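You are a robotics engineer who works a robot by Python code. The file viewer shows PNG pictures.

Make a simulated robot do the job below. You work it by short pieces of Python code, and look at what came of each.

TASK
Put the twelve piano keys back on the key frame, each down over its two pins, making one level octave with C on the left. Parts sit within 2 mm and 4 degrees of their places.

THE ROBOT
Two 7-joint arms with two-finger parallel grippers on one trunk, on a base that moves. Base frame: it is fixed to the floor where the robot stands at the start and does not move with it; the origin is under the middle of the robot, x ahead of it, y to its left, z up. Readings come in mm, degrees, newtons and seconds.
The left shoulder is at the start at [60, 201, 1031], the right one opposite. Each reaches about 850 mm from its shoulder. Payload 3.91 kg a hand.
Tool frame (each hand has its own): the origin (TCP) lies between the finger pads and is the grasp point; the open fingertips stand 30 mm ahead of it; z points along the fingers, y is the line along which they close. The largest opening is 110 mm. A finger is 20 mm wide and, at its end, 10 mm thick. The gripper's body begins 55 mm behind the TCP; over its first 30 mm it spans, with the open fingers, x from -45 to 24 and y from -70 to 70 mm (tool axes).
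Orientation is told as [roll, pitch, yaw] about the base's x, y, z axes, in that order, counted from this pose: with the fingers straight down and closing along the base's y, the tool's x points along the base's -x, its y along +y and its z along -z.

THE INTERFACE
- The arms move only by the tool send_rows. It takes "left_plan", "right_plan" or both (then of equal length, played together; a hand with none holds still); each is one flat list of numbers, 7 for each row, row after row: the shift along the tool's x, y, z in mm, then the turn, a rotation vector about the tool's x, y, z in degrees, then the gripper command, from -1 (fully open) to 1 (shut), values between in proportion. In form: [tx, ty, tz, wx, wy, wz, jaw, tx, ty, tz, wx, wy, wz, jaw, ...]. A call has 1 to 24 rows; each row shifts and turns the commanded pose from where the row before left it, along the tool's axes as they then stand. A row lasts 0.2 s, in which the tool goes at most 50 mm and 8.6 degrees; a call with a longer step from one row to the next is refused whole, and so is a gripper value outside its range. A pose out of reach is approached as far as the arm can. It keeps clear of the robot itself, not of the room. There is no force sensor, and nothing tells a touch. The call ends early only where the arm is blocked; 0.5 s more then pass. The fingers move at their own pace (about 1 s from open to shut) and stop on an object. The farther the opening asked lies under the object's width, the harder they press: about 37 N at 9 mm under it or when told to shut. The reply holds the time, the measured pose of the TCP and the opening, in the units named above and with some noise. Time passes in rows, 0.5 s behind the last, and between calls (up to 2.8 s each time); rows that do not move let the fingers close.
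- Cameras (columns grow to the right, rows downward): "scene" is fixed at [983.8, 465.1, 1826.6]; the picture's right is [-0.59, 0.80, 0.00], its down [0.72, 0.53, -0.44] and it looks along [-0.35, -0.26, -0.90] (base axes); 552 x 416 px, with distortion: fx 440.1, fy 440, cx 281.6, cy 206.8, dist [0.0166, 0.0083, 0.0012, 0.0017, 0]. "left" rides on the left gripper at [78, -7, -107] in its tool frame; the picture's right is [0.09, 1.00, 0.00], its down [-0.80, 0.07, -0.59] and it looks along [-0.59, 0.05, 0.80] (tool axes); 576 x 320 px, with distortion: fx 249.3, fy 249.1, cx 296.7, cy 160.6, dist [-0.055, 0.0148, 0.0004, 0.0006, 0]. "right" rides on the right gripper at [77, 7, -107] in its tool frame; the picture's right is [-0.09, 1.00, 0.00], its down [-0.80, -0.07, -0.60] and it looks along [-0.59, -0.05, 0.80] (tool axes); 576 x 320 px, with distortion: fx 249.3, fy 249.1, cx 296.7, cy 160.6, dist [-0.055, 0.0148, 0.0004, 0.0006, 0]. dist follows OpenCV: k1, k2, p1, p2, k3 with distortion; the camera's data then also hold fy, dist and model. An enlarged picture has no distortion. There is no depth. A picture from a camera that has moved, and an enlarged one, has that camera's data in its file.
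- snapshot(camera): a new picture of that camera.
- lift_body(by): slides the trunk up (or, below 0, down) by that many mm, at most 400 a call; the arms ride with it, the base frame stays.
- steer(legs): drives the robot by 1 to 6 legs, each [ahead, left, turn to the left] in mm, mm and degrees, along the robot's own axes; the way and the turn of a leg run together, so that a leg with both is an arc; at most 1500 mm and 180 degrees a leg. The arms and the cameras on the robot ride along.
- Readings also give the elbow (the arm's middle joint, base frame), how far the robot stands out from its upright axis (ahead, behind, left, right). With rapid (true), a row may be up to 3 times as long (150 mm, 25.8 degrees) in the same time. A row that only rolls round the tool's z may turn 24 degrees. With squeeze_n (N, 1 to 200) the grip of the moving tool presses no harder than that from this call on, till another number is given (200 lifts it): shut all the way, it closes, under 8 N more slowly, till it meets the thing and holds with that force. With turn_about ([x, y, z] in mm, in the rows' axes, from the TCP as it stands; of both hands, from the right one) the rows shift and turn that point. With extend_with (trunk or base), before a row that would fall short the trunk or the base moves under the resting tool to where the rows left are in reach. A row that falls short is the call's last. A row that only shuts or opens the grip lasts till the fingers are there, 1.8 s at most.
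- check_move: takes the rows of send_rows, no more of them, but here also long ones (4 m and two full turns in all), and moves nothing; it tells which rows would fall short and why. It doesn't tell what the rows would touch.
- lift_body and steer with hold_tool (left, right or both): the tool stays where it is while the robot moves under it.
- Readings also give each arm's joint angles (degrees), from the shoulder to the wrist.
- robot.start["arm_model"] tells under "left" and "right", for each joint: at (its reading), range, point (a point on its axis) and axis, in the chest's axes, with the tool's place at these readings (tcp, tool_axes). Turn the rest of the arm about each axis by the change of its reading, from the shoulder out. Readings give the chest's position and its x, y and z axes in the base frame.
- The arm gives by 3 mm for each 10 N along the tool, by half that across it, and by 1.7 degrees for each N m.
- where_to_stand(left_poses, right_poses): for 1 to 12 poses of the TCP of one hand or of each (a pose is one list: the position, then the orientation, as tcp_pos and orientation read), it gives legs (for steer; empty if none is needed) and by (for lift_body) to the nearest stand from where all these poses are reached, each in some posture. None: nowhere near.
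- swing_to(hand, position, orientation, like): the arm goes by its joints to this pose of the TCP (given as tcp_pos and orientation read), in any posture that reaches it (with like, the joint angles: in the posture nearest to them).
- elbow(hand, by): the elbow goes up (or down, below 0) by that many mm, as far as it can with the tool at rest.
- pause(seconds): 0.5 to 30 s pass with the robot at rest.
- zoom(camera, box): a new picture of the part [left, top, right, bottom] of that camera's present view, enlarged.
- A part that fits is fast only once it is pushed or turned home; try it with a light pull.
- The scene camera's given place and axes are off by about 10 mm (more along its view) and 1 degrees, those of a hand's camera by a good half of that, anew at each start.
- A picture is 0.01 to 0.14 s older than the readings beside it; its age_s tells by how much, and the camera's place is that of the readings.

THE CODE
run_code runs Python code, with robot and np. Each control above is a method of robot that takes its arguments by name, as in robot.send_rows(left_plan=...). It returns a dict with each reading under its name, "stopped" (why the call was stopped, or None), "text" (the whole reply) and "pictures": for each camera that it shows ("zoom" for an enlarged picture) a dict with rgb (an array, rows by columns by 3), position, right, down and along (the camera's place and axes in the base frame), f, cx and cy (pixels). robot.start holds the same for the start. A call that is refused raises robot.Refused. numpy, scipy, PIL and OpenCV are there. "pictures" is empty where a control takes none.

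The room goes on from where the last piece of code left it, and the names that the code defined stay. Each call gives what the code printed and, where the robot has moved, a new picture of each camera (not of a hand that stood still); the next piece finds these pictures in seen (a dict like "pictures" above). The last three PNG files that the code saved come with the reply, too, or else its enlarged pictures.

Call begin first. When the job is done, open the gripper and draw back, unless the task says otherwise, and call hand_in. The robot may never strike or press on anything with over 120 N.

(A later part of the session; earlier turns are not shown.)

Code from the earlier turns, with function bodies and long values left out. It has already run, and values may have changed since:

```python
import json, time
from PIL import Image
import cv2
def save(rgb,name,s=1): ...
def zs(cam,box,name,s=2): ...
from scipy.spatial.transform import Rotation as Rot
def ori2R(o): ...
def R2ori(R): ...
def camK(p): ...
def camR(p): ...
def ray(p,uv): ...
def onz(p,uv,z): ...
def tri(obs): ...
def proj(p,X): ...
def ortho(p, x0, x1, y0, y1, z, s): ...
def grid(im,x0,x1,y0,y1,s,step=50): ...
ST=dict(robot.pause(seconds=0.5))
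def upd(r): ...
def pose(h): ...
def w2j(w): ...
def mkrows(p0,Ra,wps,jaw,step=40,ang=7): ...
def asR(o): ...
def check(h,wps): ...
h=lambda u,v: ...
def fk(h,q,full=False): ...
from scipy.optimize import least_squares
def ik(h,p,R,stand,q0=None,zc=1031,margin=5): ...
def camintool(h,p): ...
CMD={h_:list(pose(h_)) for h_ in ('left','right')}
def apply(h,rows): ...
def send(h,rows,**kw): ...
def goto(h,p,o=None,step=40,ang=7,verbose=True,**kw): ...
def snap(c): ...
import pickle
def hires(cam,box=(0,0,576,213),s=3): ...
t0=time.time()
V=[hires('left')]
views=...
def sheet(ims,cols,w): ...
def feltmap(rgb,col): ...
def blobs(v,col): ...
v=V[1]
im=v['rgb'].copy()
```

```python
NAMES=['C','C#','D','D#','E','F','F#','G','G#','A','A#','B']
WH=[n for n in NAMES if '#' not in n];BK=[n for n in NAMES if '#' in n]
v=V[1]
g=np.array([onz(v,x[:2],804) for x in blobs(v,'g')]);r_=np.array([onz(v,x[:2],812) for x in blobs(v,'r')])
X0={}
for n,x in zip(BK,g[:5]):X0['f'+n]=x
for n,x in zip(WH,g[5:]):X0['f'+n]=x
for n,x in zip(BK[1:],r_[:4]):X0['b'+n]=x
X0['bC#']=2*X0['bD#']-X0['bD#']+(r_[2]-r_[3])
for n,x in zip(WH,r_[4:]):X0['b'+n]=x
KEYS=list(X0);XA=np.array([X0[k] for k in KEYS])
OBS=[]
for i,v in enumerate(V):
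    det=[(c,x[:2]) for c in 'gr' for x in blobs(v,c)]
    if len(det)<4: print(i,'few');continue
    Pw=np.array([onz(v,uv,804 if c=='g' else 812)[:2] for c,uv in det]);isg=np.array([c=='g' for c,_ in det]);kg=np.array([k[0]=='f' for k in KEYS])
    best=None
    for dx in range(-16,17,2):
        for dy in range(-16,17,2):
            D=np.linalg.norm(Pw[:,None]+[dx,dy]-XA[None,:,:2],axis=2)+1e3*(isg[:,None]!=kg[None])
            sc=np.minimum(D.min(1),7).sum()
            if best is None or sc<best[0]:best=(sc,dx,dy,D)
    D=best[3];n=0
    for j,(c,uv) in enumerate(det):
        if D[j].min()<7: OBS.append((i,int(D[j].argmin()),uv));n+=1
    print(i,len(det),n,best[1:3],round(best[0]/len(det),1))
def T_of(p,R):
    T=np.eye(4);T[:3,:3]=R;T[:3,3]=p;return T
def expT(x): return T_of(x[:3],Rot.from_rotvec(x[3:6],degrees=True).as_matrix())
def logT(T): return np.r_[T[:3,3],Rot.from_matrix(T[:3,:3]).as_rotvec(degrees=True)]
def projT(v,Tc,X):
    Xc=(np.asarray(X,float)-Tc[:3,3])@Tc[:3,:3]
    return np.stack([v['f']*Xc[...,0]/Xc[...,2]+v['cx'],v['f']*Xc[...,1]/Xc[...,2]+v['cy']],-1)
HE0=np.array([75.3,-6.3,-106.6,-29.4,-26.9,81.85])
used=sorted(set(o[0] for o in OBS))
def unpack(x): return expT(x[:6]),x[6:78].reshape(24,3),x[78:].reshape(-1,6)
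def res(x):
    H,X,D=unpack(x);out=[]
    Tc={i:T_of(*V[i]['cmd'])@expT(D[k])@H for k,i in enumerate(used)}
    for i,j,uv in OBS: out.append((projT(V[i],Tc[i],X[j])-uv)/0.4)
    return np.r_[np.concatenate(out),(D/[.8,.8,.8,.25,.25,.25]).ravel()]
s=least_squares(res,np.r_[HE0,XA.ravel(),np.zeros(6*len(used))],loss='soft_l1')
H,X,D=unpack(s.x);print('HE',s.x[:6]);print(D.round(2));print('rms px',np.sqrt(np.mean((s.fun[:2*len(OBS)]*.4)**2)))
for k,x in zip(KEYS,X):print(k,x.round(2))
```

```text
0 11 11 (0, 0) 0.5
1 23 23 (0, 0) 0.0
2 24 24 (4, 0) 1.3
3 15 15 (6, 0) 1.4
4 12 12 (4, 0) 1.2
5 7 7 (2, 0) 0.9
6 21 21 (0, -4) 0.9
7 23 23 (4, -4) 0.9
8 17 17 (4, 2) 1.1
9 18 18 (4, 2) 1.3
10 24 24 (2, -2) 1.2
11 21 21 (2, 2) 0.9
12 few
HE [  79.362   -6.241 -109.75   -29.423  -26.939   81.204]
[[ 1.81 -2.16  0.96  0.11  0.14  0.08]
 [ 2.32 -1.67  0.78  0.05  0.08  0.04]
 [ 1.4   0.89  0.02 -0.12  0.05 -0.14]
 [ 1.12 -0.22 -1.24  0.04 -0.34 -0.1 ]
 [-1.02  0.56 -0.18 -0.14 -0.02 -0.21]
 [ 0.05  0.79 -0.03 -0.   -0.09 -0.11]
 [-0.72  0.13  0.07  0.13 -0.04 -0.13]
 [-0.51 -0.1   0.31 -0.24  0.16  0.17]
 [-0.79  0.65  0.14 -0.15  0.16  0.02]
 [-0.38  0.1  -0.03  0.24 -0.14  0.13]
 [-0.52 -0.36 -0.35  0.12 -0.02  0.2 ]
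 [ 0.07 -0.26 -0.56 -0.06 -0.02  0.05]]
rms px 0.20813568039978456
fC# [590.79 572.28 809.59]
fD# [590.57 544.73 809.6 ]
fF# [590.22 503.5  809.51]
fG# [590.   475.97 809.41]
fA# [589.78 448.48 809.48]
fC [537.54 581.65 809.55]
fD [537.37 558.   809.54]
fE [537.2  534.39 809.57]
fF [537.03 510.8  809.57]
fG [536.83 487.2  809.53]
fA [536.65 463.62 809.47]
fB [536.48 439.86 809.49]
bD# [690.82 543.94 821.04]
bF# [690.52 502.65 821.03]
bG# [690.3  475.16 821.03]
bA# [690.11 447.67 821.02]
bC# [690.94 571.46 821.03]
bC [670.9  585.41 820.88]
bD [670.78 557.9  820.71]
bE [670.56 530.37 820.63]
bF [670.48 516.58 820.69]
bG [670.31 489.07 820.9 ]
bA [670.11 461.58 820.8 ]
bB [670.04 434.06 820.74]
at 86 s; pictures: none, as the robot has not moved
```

```python
HE={'left':H.copy()};XF=X.copy();FP=dict(zip(KEYS,XF))
for k,i in enumerate(used): V[i]['T']=T_of(*V[i]['cmd'])@expT(D[k])@H
def camT(v): return T_of(*v['cmd'])@HE[v['cam']]
def frame_pose(v,T0=None,thr=14,verbose=False):
    T0=camT(v) if T0 is None else T0
    uv0=projT(v,T0,XF);kg=np.array([k[0]=='f' for k in KEYS]);obs=[]
    for c in 'gr':
        for x in blobs(v,c):
            d=np.linalg.norm(uv0-x[:2],axis=1)+1e3*(kg!=(c=='g'))
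            if d.min()<thr*v['f']/700: obs.append((d.argmin(),x[:2]))
    J=[o[0] for o in obs];U=np.array([o[1] for o in obs]);Tt=T0@np.linalg.inv(HE[v['cam']])
    f=lambda x:np.r_[((projT(v,Tt@expT(x)@HE[v['cam']],XF[J])-U)/.3).ravel(),x/[2,2,2,.4,.4,.4]]
    s=least_squares(f,np.zeros(6),loss='soft_l1')
    v['T']=Tt@expT(s.x)@HE[v['cam']]
    if verbose:print(len(obs),np.sqrt(np.mean(s.fun[:-6]**2))*.3)
    return Tt@expT(s.x)
def test(pos,o=[0,0,0],**kw):
    goto('left',pos,o,verbose=False,**kw);upd(robot.pause(seconds=.5))
    v=hires('left',(200,0,430,190),2.5);Tt=frame_pose(v)
    print(pos,'true-cmd',(Tt[:3,3]-pos).round(2),Rot.from_matrix(Tt[:3,:3]@asR(o).T).as_rotvec(degrees=True).round(2),'read-cmd',(pose('left')[0]-pos).round(1), 'campos-cmd',(v['position']-camT(v)[:3,3]).round(1))
for pos in [[620,490,920],[620,490,920],[620,490.5,920],[620,491,920],[620,491.5,920],[620,491,920],[620,490.5,920],[620,490,920],[620,490,915],[620,490,910],[620,490,905],[620.5,490,905],[621,490,905],[620,490,905],[620,490,920]]:
    test(pos)
```

```text
[620, 490, 920] true-cmd [ 1.14 -0.45  1.26] [-0.24 -0.23  0.02] read-cmd [ 1.4 -1.5  1.2] campos-cmd [ 4.7 -1.4 -3.5]
[620, 490, 920] true-cmd [ 1.   -1.05  1.03] [ 0.08 -0.37  0.08] read-cmd [ 1.5 -1.5  1.2] campos-cmd [ 4.8 -1.4 -3.6]
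[620, 490.5, 920] true-cmd [ 0.7  -0.86  0.14] [ 0.06 -0.22  0.08] read-cmd [ 1.5 -0.3  0.7] campos-cmd [ 5.5  0.6 -3. ]
[620, 491, 920] true-cmd [ 0.34 -0.33  0.41] [-0.15 -0.14  0.05] read-cmd [ 1.7 -1.  -0.2] campos-cmd [ 4.5 -0.4 -2.5]
[620, 491.5, 920] true-cmd [-0.19 -0.17 -0.5 ] [-0.15 -0.14  0.05] read-cmd [ 1.2 -0.9  0. ] campos-cmd [ 4.6 -1.  -4. ]
[620, 491, 920] true-cmd [-0.31 -0.06 -0.58] [ 0.06 -0.24  0.09] read-cmd [ 1.2 -0.3  0. ] campos-cmd [ 4.6 -0.5 -3.9]
[620, 490.5, 920] true-cmd [ 0.53 -0.48 -0.38] [ 0.01 -0.17  0.09] read-cmd [ 1.8 -0.6  0.6] campos-cmd [ 4.8 -0.2 -3.1]
[620, 490, 920] true-cmd [ 0.06 -0.7  -1.05] [-0.1  -0.08  0.05] read-cmd [-0.5 -1.1 -1.2] campos-cmd [ 4.5 -0.3 -5.2]
[620, 490, 915] true-cmd [-0.03 -1.04 -0.13] [ 0.02 -0.22  0.09] read-cmd [ 1.  -0.8  0.5] campos-cmd [ 5.2  0.3 -2.8]
[620, 490, 910] true-cmd [ 0.25 -1.11 -1.  ] [-0.12 -0.2   0.03] read-cmd [ 1.6 -1.9 -0.1] campos-cmd [ 5.  -0.8 -3.6]
[620, 490, 905] true-cmd [-0.08 -0.85 -0.89] [-0.   -0.22  0.07] read-cmd [ 1.  -1.2  0. ] campos-cmd [ 4.1 -1.4 -5. ]
[620.5, 490, 905] true-cmd [ 0.36 -0.56 -0.74] [ 0.07 -0.22  0.1 ] read-cmd [ 1.3 -2.1  0.2] campos-cmd [ 4.1 -0.1 -4.1]
[621, 490, 905] true-cmd [-0.08 -0.42 -0.73] [-0.   -0.17  0.09] read-cmd [ 0.8 -2.1  0.2] campos-cmd [ 3.6 -0.1 -4.1]
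[620, 490, 905] true-cmd [ 0.93 -0.21 -0.6 ] [-0.14 -0.14  0.07] read-cmd [ 1.8 -2.1  0.2] campos-cmd [ 4.6 -0.1 -4.1]
[620, 490, 920] true-cmd [ 0.15  0.05 -1.63] [-0.16 -0.19  0.05] read-cmd [ 2.1 -0.4 -1. ] campos-cmd [ 5.3  0.3 -4.3]
at 101 s; pictures: scene, left, 299_zoom.png, 302_zoom.png, 303_zoom.png
```

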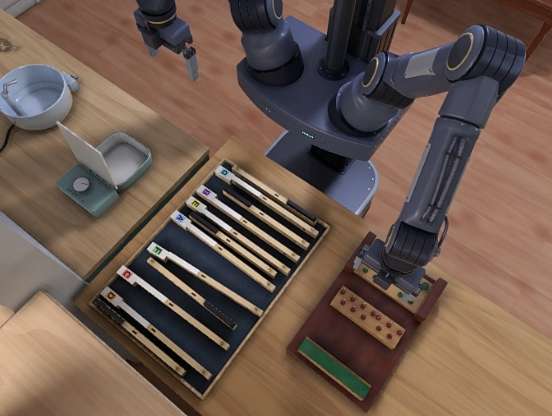

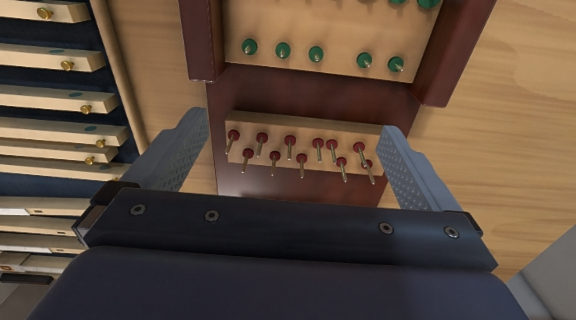

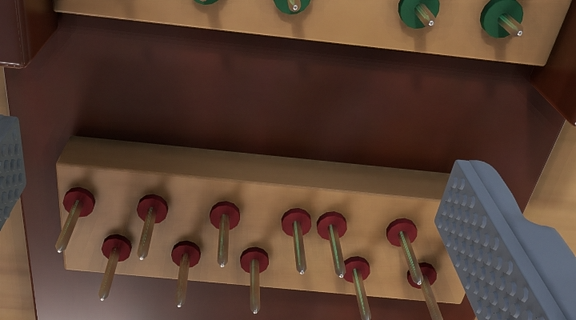

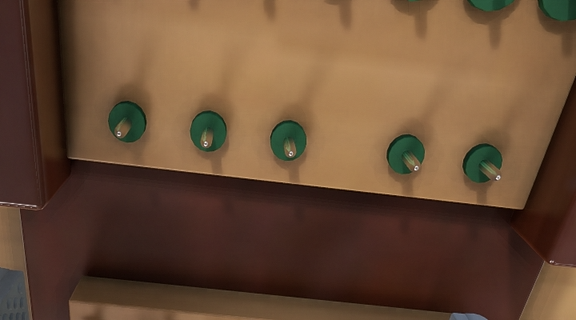

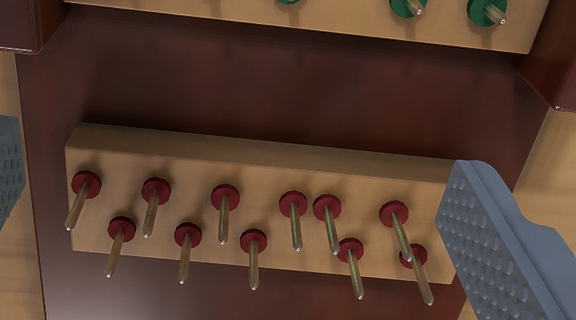

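```python
W=[]
for pos,o in [([660,140,950],[0,0,0]),([740,130,950],[0,25,0]),([670,30,920],[0,0,90]),([670,140,920],[0,0,90]),([670,250,920],[0,0,90])]:
    r=goto('left',pos,o);upd(robot.pause(seconds=.5))
    W.append(hires('left',(0,0,576,205) if o[2]==0 else (100,0,470,205)))
    if r.get('stopped'):break
save(W[0]['rgb'],'a.png');save(W[1]['rgb'],'b.png');save(np.vstack([w['rgb'][:590,:1120] for w in W[2:]]),'c.png')
```

```text
left at [660.5 139.3 949.6] [-0.3, 0.0, -0.2] err [ 0.5 -0.7 -0.4] [-0.3  0.  -0.2] w 110.2
left at [740.1 129.8 949.8] [-0.1, 25.5, -0.1] err [ 0.1 -0.2 -0.2] [-0.09  0.5  -0.06] w 110.2
left at [670.9  28.6 920.9] [0.0, 0.0, 90.0] err [ 0.9 -1.4  0.9] [0. 0. 0.] w 110.2
left at [667.3 140.2 921.1] [0.0, 0.1, 89.8] err [-2.7  0.2  1.1] [-0.1  0.  -0.2] w 110.2
left at [669.3 252.8 920.3] [0.0, 0.1, 89.8] err [-0.7  2.8  0.3] [-0.1  0.  -0.2] w 110.2
at 113 s; pictures: scene, left, a.png, b.png, c.png
```

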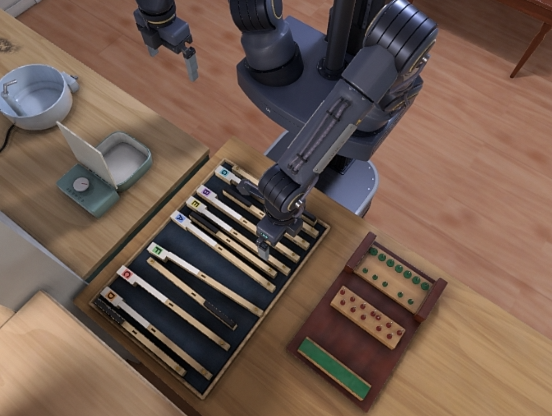

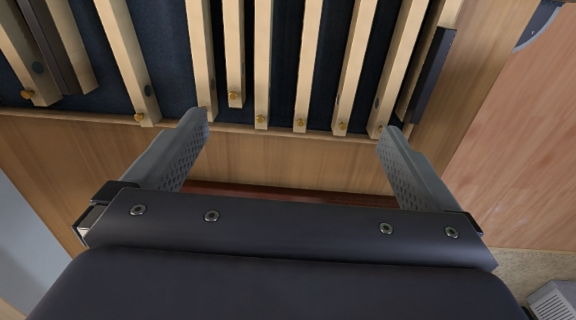

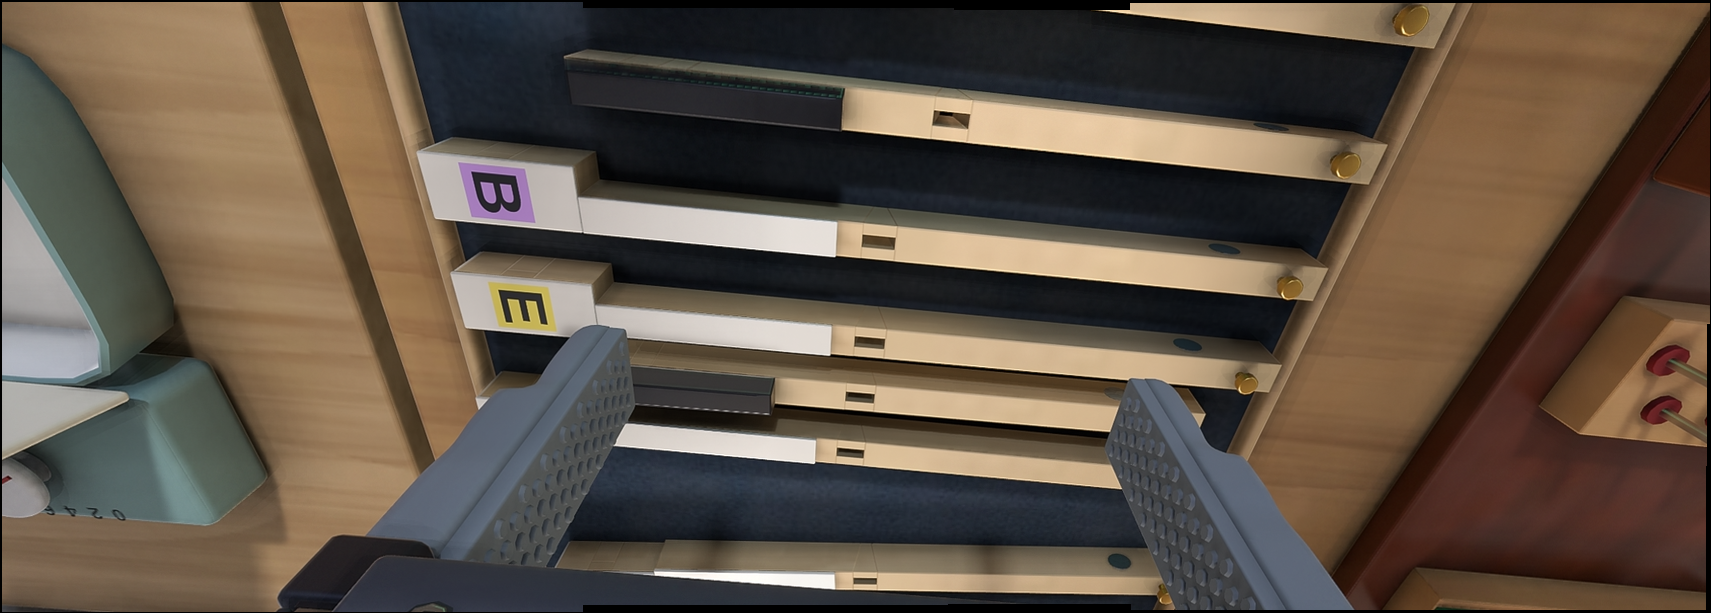

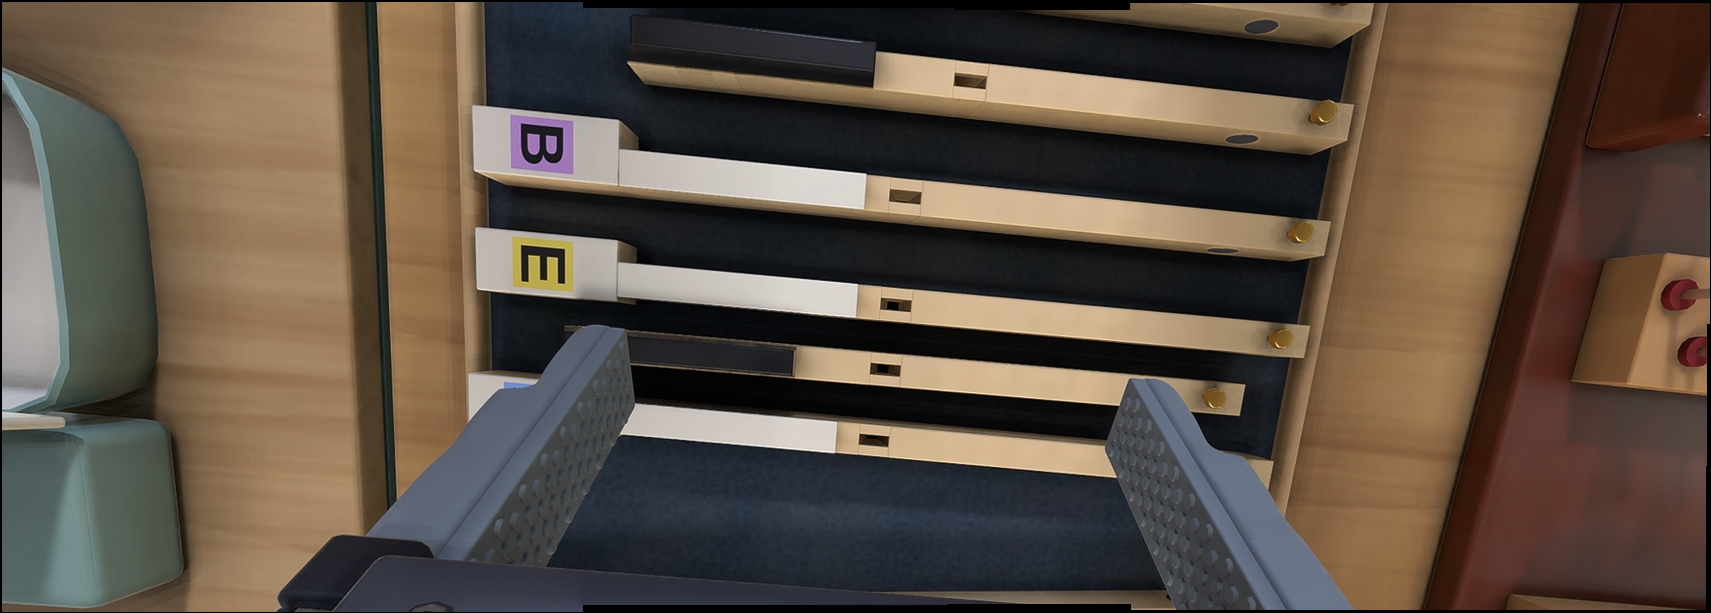

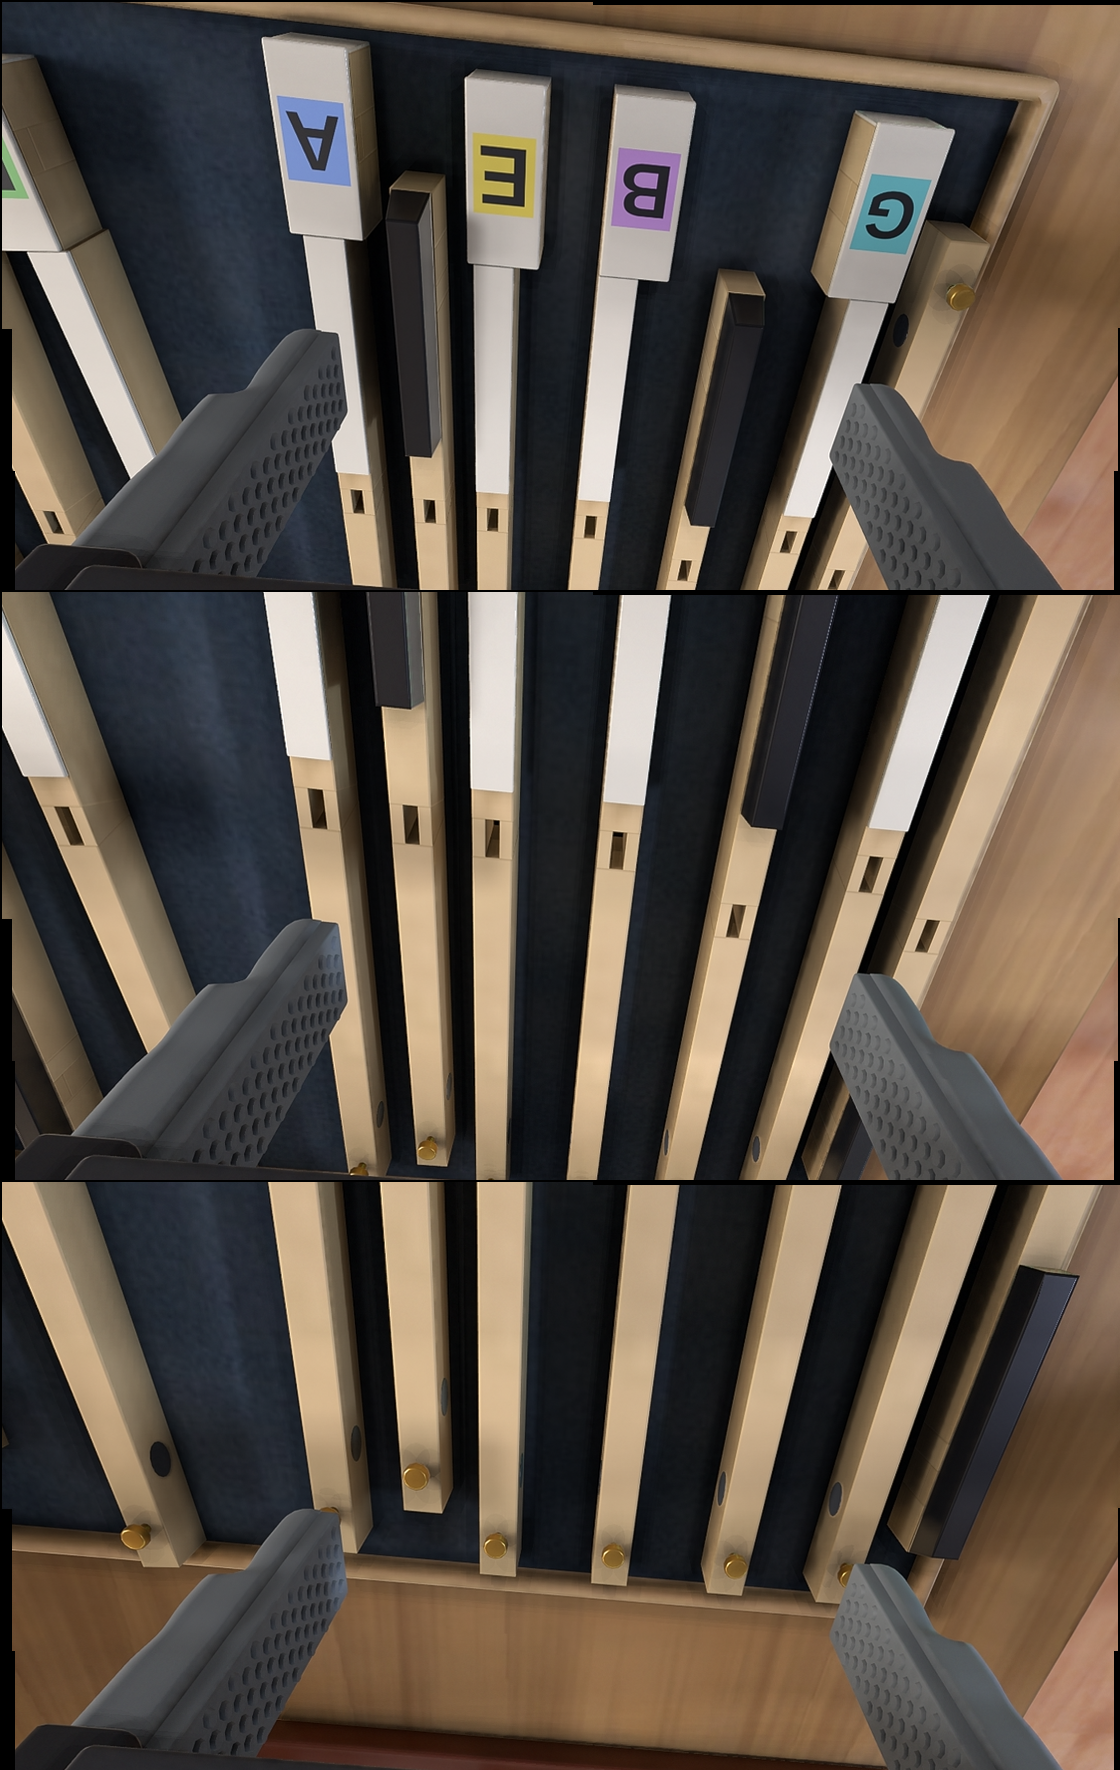

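```python
def rayT(v,uv,T=None):
    T=v.get('T',None) if T is None else T
    if T is None:T=camT(v)
    d=T[:3,:3]@np.array([(uv[0]-v['cx'])/v['f'],(uv[1]-v['cy'])/v['f'],1]);return T[:3,3],d/np.linalg.norm(d)
def triT(obs):
    A=np.zeros((3,3));b=np.zeros(3);rs=[]
    for v,uv in obs:
        o,d=rayT(v,uv);M=np.eye(3)-np.outer(d,d);A+=M;b+=M@o;rs.append((o,M))
    X=np.linalg.solve(A,b);return X.round(2),np.round([np.linalg.norm(M@(X-o)) for o,M in rs],2)
def onzT(v,uv,z):
    o,d=rayT(v,uv);return o+d*(z-o[2])/d[2]
w0,w1,w2,w3,w4=W
print('B slot',triT([(w0,(878,242)),(w1,(905,197)),(w2,(590,526)),(w3,(619,849-590))]))
print('E slot',triT([(w0,(870,343)),(w1,(896,305)),(w2,(492,519)),(w3,(492,839-590))]))
print('A slot',triT([(w0,(850,453)),(w1,(874,440)),(w2,(358,501)),(w3,(318,808-590))]))
print('k2 slot',triT([(w0,(950,120)),(w1,(970,80)),(w2,(684,570)),(w3,(735,921-590))]))
print('k3 slot',triT([(w0,(859,397)),(w1,(885,369)),(w2,(430,510)),(w3,(411,824-590))]))
print('G slot',triT([(w2,(788,541)),(w3,(871,874-590))]))
print('B front corners',triT([(w0,(418,152)),(w1,(473,105)),(w2,(695,100))]),triT([(w0,(434,217)),(w1,(475,173)),(w2,(615,93))]))
print('B head rear',triT([(w0,(573,166)),(w1,(618,119)),(w2,(668,281))]))
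print('B white end',triT([(w0,(837,220)),(w1,(866,174)),(w3,(643,805-590))]),triT([(w0,(837,257)),(w1,(864,209)),(w3,(604,802-590))]))
print('B rear',triT([(w0,(1327,268)),(w1,(1330,222)),(w4,(626,1585-1180))]),triT([(w0,(1312,300)),(w1,(1323,256)),(w4,(592,1583-1180))]))
print('B capstan',triT([(w0,(1290,288)),(w1,(1303,232)),(w4,(613,1558-1180))]))
print('B bottom head',triT([(w0,(597,152)),(w1,(637,137))]))
print('k2 top rear',triT([(w0,(842,130)),(w1,(874,71)),(w3,(757,828-590))]),triT([(w0,(843,101)),(w1,(876,42)),(w3,(781,829-590))]))
print('k2 rear',triT([(w0,(1386,145)),(w1,(1354,105)),(w4,(742,1594-1180))]))
print('k2 top front',triT([(w0,(572,104)),(w1,(632,43)),(w2,(737,324))]))
```

```text
B slot (array([663.13, 138.56, 802.7 ]), array([0.89, 0.96, 0.04, 0.93]))
E slot (array([703.13, 139.04, 802.95]), array([1.05, 1.24, 0.28, 0.98]))
A slot (array([756.45, 134.91, 803.27]), array([1.09, 1.11, 0.33, 1.06]))
k2 slot (array([620.92, 158.54, 803.15]), array([0.71, 1.25, 0.08, 1.15]))
k3 slot (array([728.05, 136.79, 803.13]), array([0.88, 1.27, 0.34, 1.15]))
G slot (array([581.25, 137.72, 803.18]), array([0.41, 0.41]))
B front corners (array([647.61, -18.76, 804.37]), array([0.94, 0.93, 0.52])) (array([669.88, -18.76, 804.38]), array([0.15, 0.3 , 0.33]))
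B head rear (array([647.08,  32.86, 805.02]), array([0.84, 0.93, 0.46]))
B white end (array([656.87, 123.46, 803.97]), array([0.66, 1.15, 1.23])) (array([669.32, 123.83, 805.24]), array([1.12, 1.07, 0.96]))
B rear (array([655.45, 301.52, 806.11]), array([2.33, 0.48, 2.51])) (array([667.82, 302.01, 805.66]), array([2.33, 0.54, 2.36]))
B capstan (array([661.66, 287.  , 813.71]), array([2.03, 0.46, 2.32]))
B bottom head (array([647.1 ,  33.81, 784.  ]), array([1.04, 1.04]))
k2 top rear (array([624.88, 123.5 , 815.99]), array([1.  , 0.61, 0.4 ])) (array([616.78, 123.27, 816.16]), array([1.  , 1.24, 1.1 ]))
k2 rear (array([613.79, 300.88, 806.75]), array([2.35, 0.87, 2.72]))
k2 top front (array([625.32,  40.43, 816.68]), array([0.82, 0.55, 0.49]))
at 113 s; pictures: none, as the robot has not moved
```

```python
PT={
'B slot':[(0,(878,242)),(1,(905,197)),(2,(590,526)),(3,(619,259))],
'E slot':[(0,(870,343)),(1,(896,305)),(2,(492,519)),(3,(492,249))],
'A slot':[(0,(850,453)),(1,(874,440)),(2,(358,501)),(3,(318,218))],
'k2 slot':[(0,(950,120)),(1,(970,80)),(2,(684,570)),(3,(735,331))],
'k3 slot':[(0,(859,397)),(1,(885,369)),(2,(430,510)),(3,(411,234))],
'G slot':[(2,(788,541)),(3,(871,284))],
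'k1 slot':[(2,(836,580)),(3,(928,346))],
'F slot':[(0,(865,581)),(2,(53,521)),(3,(68,235))],
'B fr':[(0,(418,152)),(1,(473,105)),(2,(695,100))],'B fl':[(0,(434,217)),(1,(475,173)),(2,(615,93))],
'B head rear':[(0,(573,166)),(1,(618,119)),(2,(668,281))],
'B wr':[(0,(837,220)),(1,(866,174)),(3,(643,215))],'B wl':[(0,(837,257)),(1,(864,209)),(3,(604,212))],
'B rr':[(0,(1327,268)),(1,(1330,222)),(4,(626,405))],'B rl':[(0,(1312,300)),(1,(1323,256)),(4,(592,403))],
'B cap':[(0,(1290,288)),(1,(1303,232)),(4,(613,378))],'E cap':[(0,(1246,384)),(1,(1282,339)),(4,(495,367))],
'k2 cap':[(0,(1347,165)),(1,(1325,112)),(4,(736,387))],
'B bot':[(0,(597,152)),(1,(637,137))],
'k2 trl':[(0,(842,130)),(1,(874,71)),(3,(757,238))],'k2 trr':[(0,(843,101)),(1,(876,42)),(3,(781,239))],
'k2 rr':[(0,(1386,145)),(1,(1354,105)),(4,(742,414))],'k2 tfl':[(0,(572,104)),(1,(632,43)),(2,(737,324))],
'k2 fbr':[(0,(583,50)),(2,(757,271))],'k2 fbl':[(1,(645,82)),(2,(718,269))],
}
def ba(W,PT):
    ks=list(PT);X0=np.array([triT([(W[i],uv) for i,uv in PT[k]])[0] for k in ks]);n=len(W)
    def f(x):
        D=x[:6*n].reshape(n,6);X=x[6*n:].reshape(-1,3)
        T=[T_of(*W[i]['cmd'])@expT(D[i])@HE[W[i]['cam']] for i in range(n)]
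        return np.r_[np.concatenate([(projT(W[i],T[i],X[j])-uv)/.7 for j,k in enumerate(ks) for i,uv in PT[k]]),(D/[.8,.8,.8,.25,.25,.25]).ravel()]
    s=least_squares(f,np.r_[np.zeros(6*n),X0.ravel()],loss='soft_l1')
    D=s.x[:6*n].reshape(n,6)
    for i in range(n):W[i]['T']=T_of(*W[i]['cmd'])@expT(D[i])@HE[W[i]['cam']]
    print(D.round(2),np.sqrt(np.mean(s.fun[:-6*n]**2))*.7)
    return dict(zip(ks,s.x[6*n:].reshape(-1,3)))
Q=ba(W,PT)
for k in Q:print(k,Q[k].round(2))
def tiny(): Image.new('RGB',(8,8)).save('t.png')
```

```text
[[ 0.18 -1.04  0.32  0.35 -0.06 -0.08]
 [-0.11 -0.63 -0.71  0.   -0.03  0.03]
 [-0.64 -0.44  0.28 -0.45 -0.05  0.02]
 [ 0.15  1.38 -0.48  0.03  0.   -0.15]
 [-2.83 -0.16  0.29  0.05 -0.14  0.2 ]] 8.85813336963769
B slot [662.75 137.47 804.44]
E slot [702.53 138.07 804.45]
A slot [755.74 134.09 804.26]
k2 slot [620.8  157.23 805.22]
k3 slot [727.38 135.89 804.5 ]
G slot [581.56 136.33 806.46]
k1 slot [556.28 154.71 807.86]
F slot [833.15 147.1  805.78]
B fr [647.73 -18.79 806.92]
B fl [669.8  -18.53 807.05]
B head rear [647.15  32.39 807.28]
B wr [656.52 122.47 805.64]
B wl [668.91 122.84 806.56]
B rr [655.68 303.55 802.92]
B rl [668.2  304.03 802.45]
B cap [661.94 288.82 810.74]
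E cap [701.86 288.79 810.76]
k2 cap [619.67 288.5  810.47]
B bot [647.3   32.5  784.39]
k2 trl [624.83 122.54 817.45]
k2 trr [616.65 122.23 817.65]
k2 rr [613.55 303.01 803.38]
k2 tfl [625.64  39.88 818.81]
k2 fbr [614.86  33.53 786.91]
k2 fbl [627.57  34.78 784.89]
at 113 s; pictures: none, as the robot has not moved
```

```python
for k in PT: print(k,[(i,(projT(W[i],W[i]['T'],Q[k])-uv).round(1).tolist()) for i,uv in PT[k]])
for w in W: print(w['f'],w['cx'],w['cy'],w['rgb'].shape, (w['position']-camT(w)[:3,3]).round(1), Rot.from_matrix(camR(w)@camT(w)[:3,:3].T).as_rotvec(degrees=True).round(2))
```

```text
B slot [(0, [0.1, 0.0]), (1, [-0.5, -0.4]), (2, [0.3, -0.4]), (3, [-0.8, 0.6])]
E slot [(0, [-0.0, -0.4]), (1, [0.1, 0.2]), (2, [-0.2, 0.5]), (3, [0.1, -0.4])]
A slot [(0, [0.2, -1.0]), (1, [-0.2, -0.0]), (2, [-1.4, 0.6]), (3, [0.1, -0.2])]
k2 slot [(0, [0.5, 0.9]), (1, [-0.4, 0.3]), (2, [0.5, -0.4]), (3, [0.8, 0.2])]
k3 slot [(0, [0.4, -0.3]), (1, [-0.3, 0.3]), (2, [-0.8, 0.8]), (3, [0.7, -0.5])]
G slot [(2, [0.0, 0.0]), (3, [-0.0, -0.0])]
k1 slot [(2, [0.1, 0.0]), (3, [-0.0, -0.0])]
F slot [(0, [-0.4, 0.8]), (2, [108.0, -5.9]), (3, [-0.4, 0.9])]
B fr [(0, [-0.1, -0.5]), (1, [-0.2, 0.5]), (2, [-0.1, 0.3])]
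B fl [(0, [2.7, 1.8]), (1, [-0.2, -1.6]), (2, [0.2, -0.4])]
B head rear [(0, [-0.3, 0.5]), (1, [0.6, 0.1]), (2, [0.6, -0.1])]
B wr [(0, [0.6, 1.2]), (1, [0.2, 0.1]), (3, [1.4, -0.7])]
B wl [(0, [-0.6, -0.3]), (1, [0.4, -0.1]), (3, [-0.4, 0.1])]
B rr [(0, [-0.1, -0.0]), (1, [0.0, 0.1]), (4, [0.1, 0.1])]
B rl [(0, [-0.1, -0.2]), (1, [0.6, -0.2]), (4, [-0.5, -0.4])]
B cap [(0, [0.6, 0.2]), (1, [-0.2, 0.3]), (4, [0.3, -0.3])]
E cap [(0, [0.1, 0.3]), (1, [-0.6, 0.3]), (4, [0.6, 0.3])]
k2 cap [(0, [-0.7, -0.2]), (1, [0.5, -0.0]), (4, [-0.1, 0.1])]
B bot [(0, [-1.0, 0.0]), (1, [1.2, 0.1])]
k2 trl [(0, [-0.2, -0.1]), (1, [0.8, -1.8]), (3, [-3.5, -0.3])]
k2 trr [(0, [-0.6, -0.2]), (1, [-0.0, 0.9]), (3, [0.3, 0.7])]
k2 rr [(0, [0.0, -0.0]), (1, [-0.3, -0.6]), (4, [-0.6, 0.3])]
k2 tfl [(0, [0.5, -0.4]), (1, [-1.1, -0.3]), (2, [-1.0, 0.1])]
k2 fbr [(0, [-0.2, -0.4]), (2, [-0.6, 0.1])]
k2 fbl [(1, [-0.1, 0.4]), (2, [0.4, 0.1])]
701.75 882.4930183765011 478.2446531791908 (613, 1711, 3) [ 3.3 -0.6 -3.2] [-0.    0.01 -0.74]
701.75 882.4930183765011 478.2446531791908 (613, 1711, 3) [ 2.4 -1.2 -3.4] [-0.06  0.34 -0.76]
719.65 601.4276806192661 486.093864678899 (618, 1128, 3) [ 1.6  2.3 -2.8] [ 0.    0.23 -0.71]
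719.65 601.4276806192661 486.093864678899 (618, 1128, 3) [ 0.3  2.3 -1.6] [-0.15  0.21 -0.68]
719.65 601.4276806192661 486.093864678899 (618, 1128, 3) [ 1.8  6.  -2.7] [ 0.03  0.23 -0.71]
at 113 s; pictures: none, as the robot has not moved
```

```python
from scipy.ndimage import map_coordinates, gaussian_filter1d
SH=dict(hw=6.2,ht=1.7,uw=-14.7,uh=-105.,uf=-156.2,ur=166.3,hh=11.2,sl=5.5,sw=2.2,H=20.,
        bh=12.5,bw=4.1,bb=5.5,bur=-34.8,buf=-117.3,bf=-123.2,br=146.)
OCT=165.2
def headoff(n): return (NAMES.index(n)+.5)*OCT/12-(WH.index(n)+.5)*OCT/7
def key_edges(n,S=None):
    # (a,b,inward dir,polarity (+1: inside brighter), tag)
    S=SH if S is None else S;hw=S['hw'];E=[]
    if n in WH:
        c=headoff(n);ht=S['ht']
        for s in(1,-1):
            E.append(((S['uw']+1,s*hw,0),(S['ur']-1,s*hw,0),(0,-s,0),1,'wood'))
            E.append(((S['uh']+2,s*hw,ht),(S['uw']-1,s*hw,ht),(0,-s,0),1,'tail'))
            E.append(((S['uf']+1,c+s*S['hh'],ht),(S['uh']-1,c+s*S['hh'],ht),(0,-s,0),1,'head'))
        E.append(((S['uw'],-hw+1,ht),(S['uw'],hw-1,ht),(-1,0,0),1,'wend'))
        E.append(((S['uf'],c-9,ht),(S['uf'],c+9,ht),(1,0,0),1,'front'))
        E.append(((S['ur'],-hw+1,0),(S['ur'],hw-1,0),(-1,0,0),1,'rear'))
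    else:
        for s in(1,-1):
            E.append(((S['bur']+2,s*hw,0),(S['br']-1,s*hw,0),(0,-s,0),1,'wood'))
        E.append(((S['br'],-hw+1,0),(S['br'],hw-1,0),(-1,0,0),1,'rear'))
    for s in(1,-1):
        E.append(((-S['sl']+1,s*S['sw'],0),(S['sl']-1,s*S['sw'],0),(0,-s,0),-1,'slot'))
        E.append(((s*S['sl'],-S['sw']+.7,0),(s*S['sl'],S['sw']-.7,0),(-s,0,0),-1,'slotend'))
    return E
def key_boxes(n,S=None):
    S=SH if S is None else S;hw=S['hw'];H_=S['H']
    if n in WH:
        c=headoff(n)
        return [((S['uh'],-hw,-H_),(S['ur'],hw,0)),((S['uh'],-hw,0),(S['uw'],hw,S['ht'])),((S['uf'],c-S['hh'],-H_),(S['uh'],c+S['hh'],S['ht'])),((147,-4.5,0),(156,4.5,9))]
    return [((S['bf'],-hw,-H_),(S['br'],hw,0)),((S['bf']+1,-S['bb'],0),(S['bur'],S['bb'],S['bh'])),((127,-4.5,0),(136,4.5,9))]
def tf(T,X): return np.asarray(X,float)@T[:3,:3].T+T[:3,3]
def hit(o,P,T,box,grow=0.):
    Ti=np.linalg.inv(T);o=tf(Ti,o);d=tf(Ti,P)-o;d=np.where(abs(d)<1e-9,1e-9,d)
    a=(np.array(box[0])-grow-o)/d;b=(np.array(box[1])+grow-o)/d
    t0=np.minimum(a,b).max(1);t1=np.maximum(a,b).min(1);L=np.linalg.norm(d,axis=1)
    return (t0<t1)&(t1>0)&(t0<1-1.0/L)
def grip_boxes(w):
    return [((-11,w/2,-56),(11,w/2+19,31)),((-11,-w/2-19,-56),(11,-w/2,31)),((-45,-80,-90),(23,80,-54))]
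def lum(v):
    if 'L' not in v:
        I=v['rgb'].astype(np.float32);v['L']=I@np.array([.3,.4,.3],np.float32);v['ok']=cv2.erode((I.sum(2)>0).astype(np.uint8),np.ones((7,7)))
    return v['L']
def sample_edges(E,ds=2.):
    out=[]
    for k,(a,b,inw,pol,tag) in enumerate(E):
        L=np.linalg.norm(np.subtract(b,a));m=max(3,int(L/ds))
        out+=[(k,t) for t in (np.arange(m)+.5)/m]
    return np.array([o[0] for o in out]),np.array([o[1] for o in out])
def edge_pts(E,k,t):
    A=np.array([e[0] for e in E],float);B=np.array([e[1] for e in E],float)
    return A[k]+(B-A)[k]*t[:,None]
def find_edges(v,Tc,Tk,E,rng_mm,occ=(),gmin=3.,ds=2.):
    k,t=sample_edges(E,ds);Pk=edge_pts(E,k,t);P=tf(Tk,Pk)
    tan=np.array([np.subtract(e[1],e[0])/np.linalg.norm(np.subtract(e[1],e[0])) for e in E])[k]@Tk[:3,:3].T
    inw=np.array([e[2] for e in E],float)[k]@Tk[:3,:3].T;pol=np.array([e[3] for e in E])[k]
    zc=(P-Tc[:3,3])@Tc[:3,2];ok=zc>20
    uv=projT(v,Tc,P);tt=projT(v,Tc,P+.1*tan)-uv;tt/=np.linalg.norm(tt,axis=1)[:,None];nn=np.c_[-tt[:,1],tt[:,0]]
    sc=((projT(v,Tc,P+.1*inw)-uv)*nn).sum(1)/.1;nn*=np.sign(sc)[:,None];sc=abs(sc)
    L=lum(v);Hh,Ww=L.shape
    ok&=(uv[:,0]>6)&(uv[:,0]<Ww-7)&(uv[:,1]>6)&(uv[:,1]<Hh-7)
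    for T,box,g in occ: ok&=~hit(Tc[:3,3],P,T,box,g)
    idx=np.where(ok)[0];idx=idx[v['ok'][uv[idx,1].astype(int),uv[idx,0].astype(int)]>0]
    if len(idx)==0: return dict(k=k[idx],t=t[idx],uv=uv[idx],n=nn[idx],g=np.zeros(0),sc=sc[idx])
    R_=np.maximum(rng_mm*sc[idx],1.5);M=int(np.ceil(R_.max()))+4;s=np.arange(-M,M+.01,.5);a=np.arange(-2,2.1,1.)
    G=uv[idx,None,None]+nn[idx,None,None]*s[None,:,None,None]+tt[idx,None,None]*a[None,None,:,None]
    prof=map_coordinates(L,[G[...,1],G[...,0]],order=1,mode='nearest').mean(2)
    g=gaussian_filter1d(prof,1.6,axis=1,order=1,mode='nearest')*2
    g=np.where(pol[idx,None]==0,abs(g),g*pol[idx,None])
    pk=np.zeros_like(g,bool);pk[:,1:-1]=(g[:,1:-1]>=g[:,:-2])&(g[:,1:-1]>g[:,2:])
    score=np.where(pk&(abs(s)[None]<=R_[:,None])&(g>gmin),np.sqrt(np.maximum(g,0))*np.exp(-.5*(s[None]/(R_[:,None]*.6))**2),0)
    j=score.argmax(1);good=score.max(1)>0;j=np.clip(j,1,len(s)-2);r=np.arange(len(j))
    y0,y1,y2=g[r,j-1],g[r,j],g[r,j+1];off=s[j]+.5*.5*(y0-y2)/np.minimum(y0-2*y1+y2,-1e-6)
    idx=idx[good]
    return dict(k=k[idx],t=t[idx],uv=uv[idx]+nn[idx]*off[good,None],n=nn[idx],g=y1[good],sc=sc[idx])
def edge_res(v,Tc,Tk,E,m):
    if len(m['k'])==0: return np.zeros(0)
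    return ((projT(v,Tc,tf(Tk,edge_pts(E,m['k'],m['t'])))-m['uv'])*m['n']).sum(1)
def Tz(x,y,z,yaw): return T_of([x,y,z],Rot.from_euler('z',yaw,degrees=True).as_matrix())
def draw(v,Tc,items,ms=(),im=None):
    im=v['rgb'].copy() if im is None else im
    for Tk,E in items:
        for e in E:
            P=tf(Tk,np.linspace(e[0],e[1],12));P=P[(P-Tc[:3,3])@Tc[:3,2]>20]
            if len(P)>1: cv2.polylines(im,[np.round(projT(v,Tc,P)*16).astype(np.int32)],False,(0,255,0),1,cv2.LINE_AA,4)
    for m in ms:
        for uv in m['uv']: cv2.circle(im,tuple(np.round(uv*16).astype(int)),16,(255,0,0),-1,cv2.LINE_AA,4)
    return im
PT['F slot']=[(0,(865,581)),(3,(68,235))]
Q=ba(W,PT)
KP={'B':[*Q['B slot'][:2],90.2],'E':[*Q['E slot'][:2],90.2],'A':[*Q['A slot'][:2],89.5],'G':[*Q['G slot'][:2],90.2],'k2':[*Q['k2 slot'][:2],90.4],'k3':[*Q['k3 slot'][:2],90.2]}
ZK=804.5
save(np.vstack([draw(W[i],W[i]['T'],[(Tz(*KP[n][:2],ZK,KP[n][2]),key_edges(n)) for n in KP])[:600,300:1420] if i<2 else draw(W[i],W[i]['T'],[(Tz(*KP[n][:2],ZK,KP[n][2]),key_edges(n)) for n in KP])[:600,:1120] for i in (1,3)]),'a.png')
```

```text
[[-0.14 -0.94  0.43  0.33  0.02 -0.08]
 [-0.28 -0.53 -0.66 -0.01 -0.04 -0.02]
 [-0.27  0.16 -0.16 -0.02 -0.08 -0.03]
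 [-0.03  0.99 -0.16 -0.08 -0.01 -0.16]
 [-2.94 -0.19  0.31  0.06 -0.14  0.21]] 0.610883428282365
at 113 s; pictures: a.png
```

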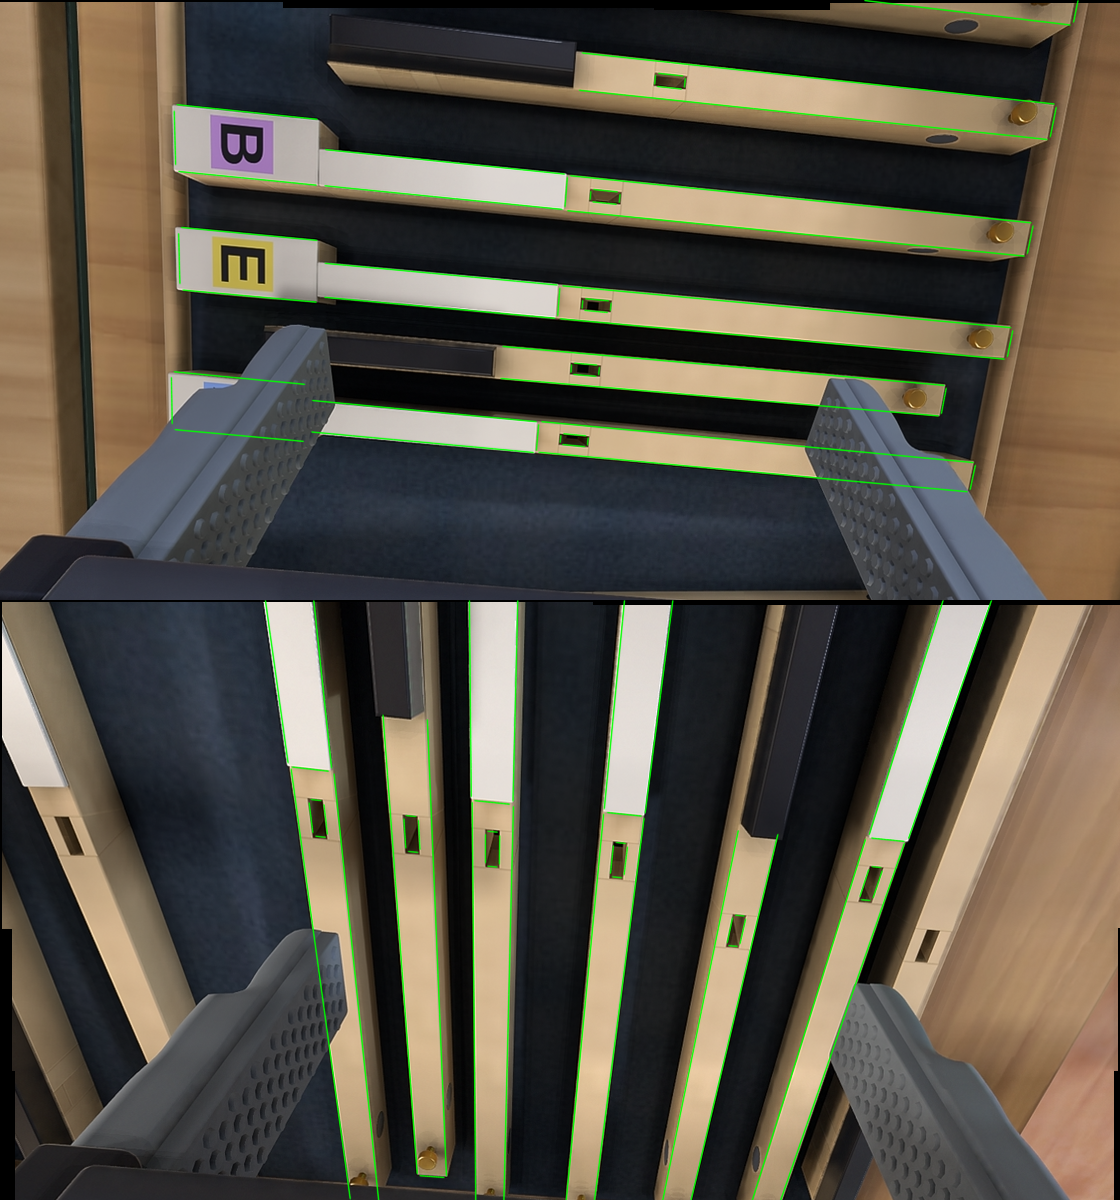

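```python
KP['k1']=[*Q['k1 slot'][:2],-89.7];KP['F']=[*Q['F slot'][:2],96.]
SP=['hw','ht','uw','uf','ur','hh','sl','sw','br']
def joint(W,KP,ZK,rngs=(2,1,.6),SP=SP):
    ks=list(KP);n=len(W)
    x=np.r_[np.concatenate([logT(np.linalg.inv(T_of(*w['cmd']))@w.get('T',camT(w))@np.linalg.inv(HE[w['cam']])) for w in W]),np.array([KP[k] for k in ks]).ravel(),ZK,[SH[s] for s in SP]]
    def un(x):
        D=x[:6*n].reshape(n,6);K=x[6*n:6*n+3*len(ks)].reshape(-1,3);z=x[6*n+3*len(ks)];S=dict(SH);S.update(zip(SP,x[6*n+3*len(ks)+1:]))
        return D,[T_of(*W[i]['cmd'])@expT(D[i])@HE[W[i]['cam']] for i in range(n)],[Tz(k[0],k[1],z,k[2]) for k in K],S,K,z
    for rg in rngs:
        D,Tc,Tk,S,K,z=un(x);M={}
        for i,w in enumerate(W):
            occ=[(Tc[i]@np.linalg.inv(HE[w['cam']]),b,2.) for b in grip_boxes(w.get('w',110))]+[(Tk[j],b,-.3) for j,k in enumerate(ks) for b in key_boxes(k,S)]
            for j,k in enumerate(ks): M[i,j]=find_edges(w,Tc[i],Tk[j],key_edges(k,S),rg,occ,ds=3)
        def f(x):
            D,Tc,Tk,S,K,z=un(x);E=[key_edges(k,S) for k in ks]
            return np.r_[np.concatenate([edge_res(W[i],Tc[i],Tk[j],E[j],m) for (i,j),m in M.items()])/.5,(D/[.8,.8,.8,.25,.25,.25]).ravel()*3]
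        s=least_squares(f,x,loss='cauchy',x_scale='jac',max_nfev=30);x=s.x
        print(rg,len(s.fun),np.median(abs(s.fun))*.5)
    D,Tc,Tk,S,K,z=un(x)
    for w,T in zip(W,Tc):w['T']=T
    return D,S,dict(zip(ks,K)),z,M
D,S_,KP,ZK,M=joint(W,KP,ZK)
print(D.round(2));print({k:round(float(S_[k]),2) for k in SP},ZK)
for k in KP:print(k,KP[k])
SH.update({k:float(S_[k]) for k in SP})
# frame pins
v=V[0];im=v['rgb'].copy()
for k in KEYS:
    for z in np.arange(820,856,5):
        if k[0]=='f' and z>830: continue
        if k[0]=='b' and z<835: continue
        uv=projT(v,v['T'],[FP[k][0],FP[k][1],z]);cv2.circle(im,tuple(np.round(uv*16).astype(int)),16,(0,255,255) if z%10 else (255,255,0),-1,cv2.LINE_AA,4)
save(im[150:600,650:1250],'a.png',2)
```

```text
2 3554 0.6703674984914694
1 3452 0.10095747647416389
0.6 3411 0.08703777129426454
[[ 0.07 -0.22  0.43  0.22 -0.02  0.03]
 [-1.1  -0.2  -1.16 -0.19  0.24 -0.04]
 [-0.14  0.54 -0.55  0.1   0.01 -0.03]
 [-0.29  1.63 -0.65  0.12 -0.06 -0.03]
 [-4.56 -0.25  0.13  0.05  0.01 -0.02]]
{'hw': 6.38, 'ht': 1.75, 'uw': -15.17, 'uf': -157.3, 'ur': 166.05, 'hh': 11.25, 'sl': 5.99, 'sw': 2.22, 'br': 145.94} 803.935604794169
B [662.859 138.589  90.262]
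E [702.615 138.761  90.232]
A [756.248 134.929  89.588]
G [580.529 138.159  90.253]
k2 [620.591 158.493  90.253]
k3 [727.837 136.975  90.201]
k1 [23517340.879 15138978.06  -8664911.442]
F [834.385 148.121  94.7  ]
at 113 s; pictures: a.png
```

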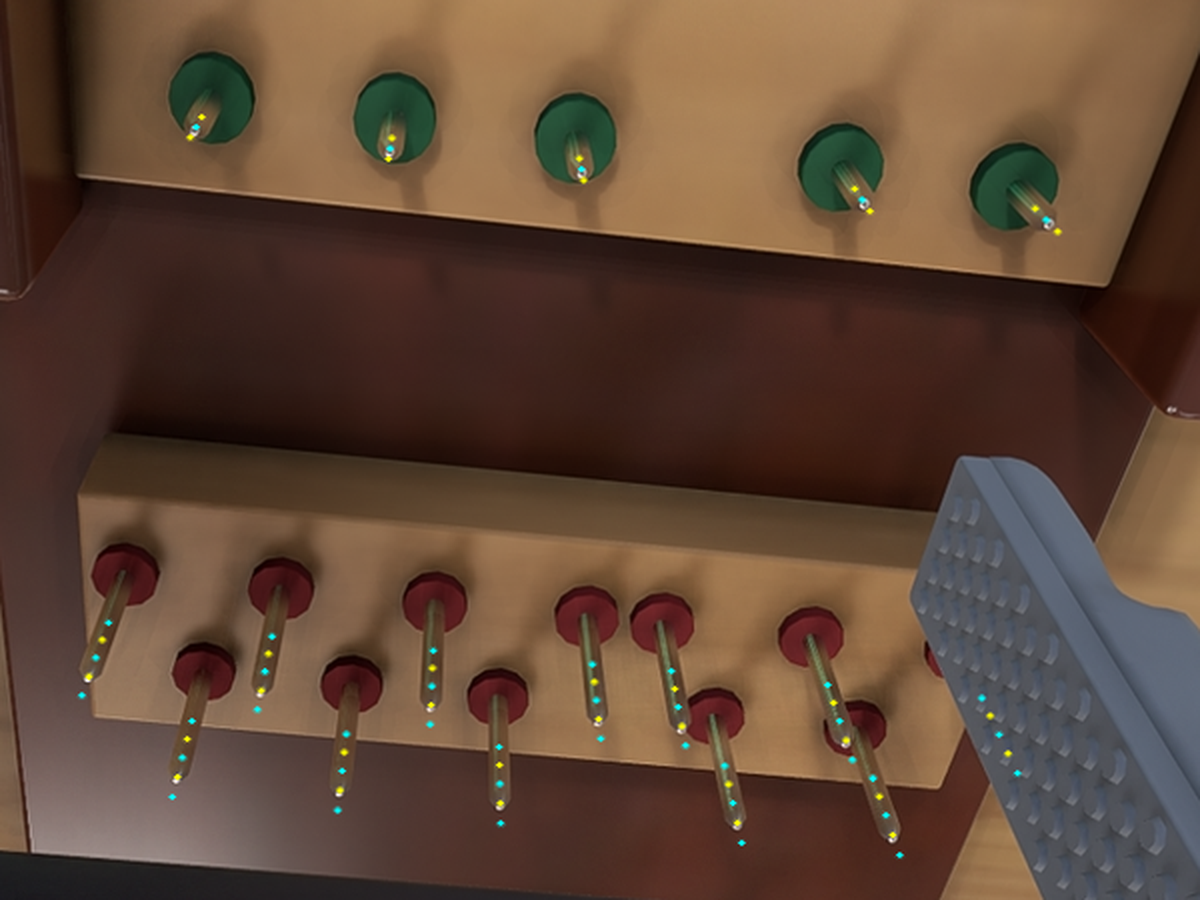

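```python
KP['k1']=[556.3,155.5,-89.75]
v=V[0];im=v['rgb'].copy();w=110.2
def dline(im,v,Tc,a,b,c=(0,255,0)):
    uv=projT(v,Tc,np.array([a,b],float));cv2.line(im,tuple(np.round(uv[0]*16).astype(int)),tuple(np.round(uv[1]*16).astype(int)),c,1,cv2.LINE_AA,4)
for s in(1,-1):
    y=s*w/2
    for a,b in [((10,y,30),(-10,y,30)),((10,y,30),(10,y,-50)),((-10,y,30),(-10,y,-50)),((10,y,30),(10,y+s*10,30)),((10,y+s*10,30),(10,y+s*10,0))]: dline(im,v,HE['left'],a,b)
save(np.hstack([im[300:600,420:680],im[330:630,1070:1330]]),'a.png',2.5)
print('cheek R rear top',triT([(V[0],(590,291)),(V[1],(333,359))]),triT([(V[0],(660,297)),(V[1],(398,361))]))
save(V[12]['rgb'],'b.png');save(V[6]['rgb'],'c.png')
```

```text
cheek R rear top (array([614.47, 403.34, 832.17]), array([0.15, 0.15])) (array([616.51, 422.52, 826.3 ]), array([0.57, 0.57]))
at 113 s; pictures: a.png, b.png, c.png
```

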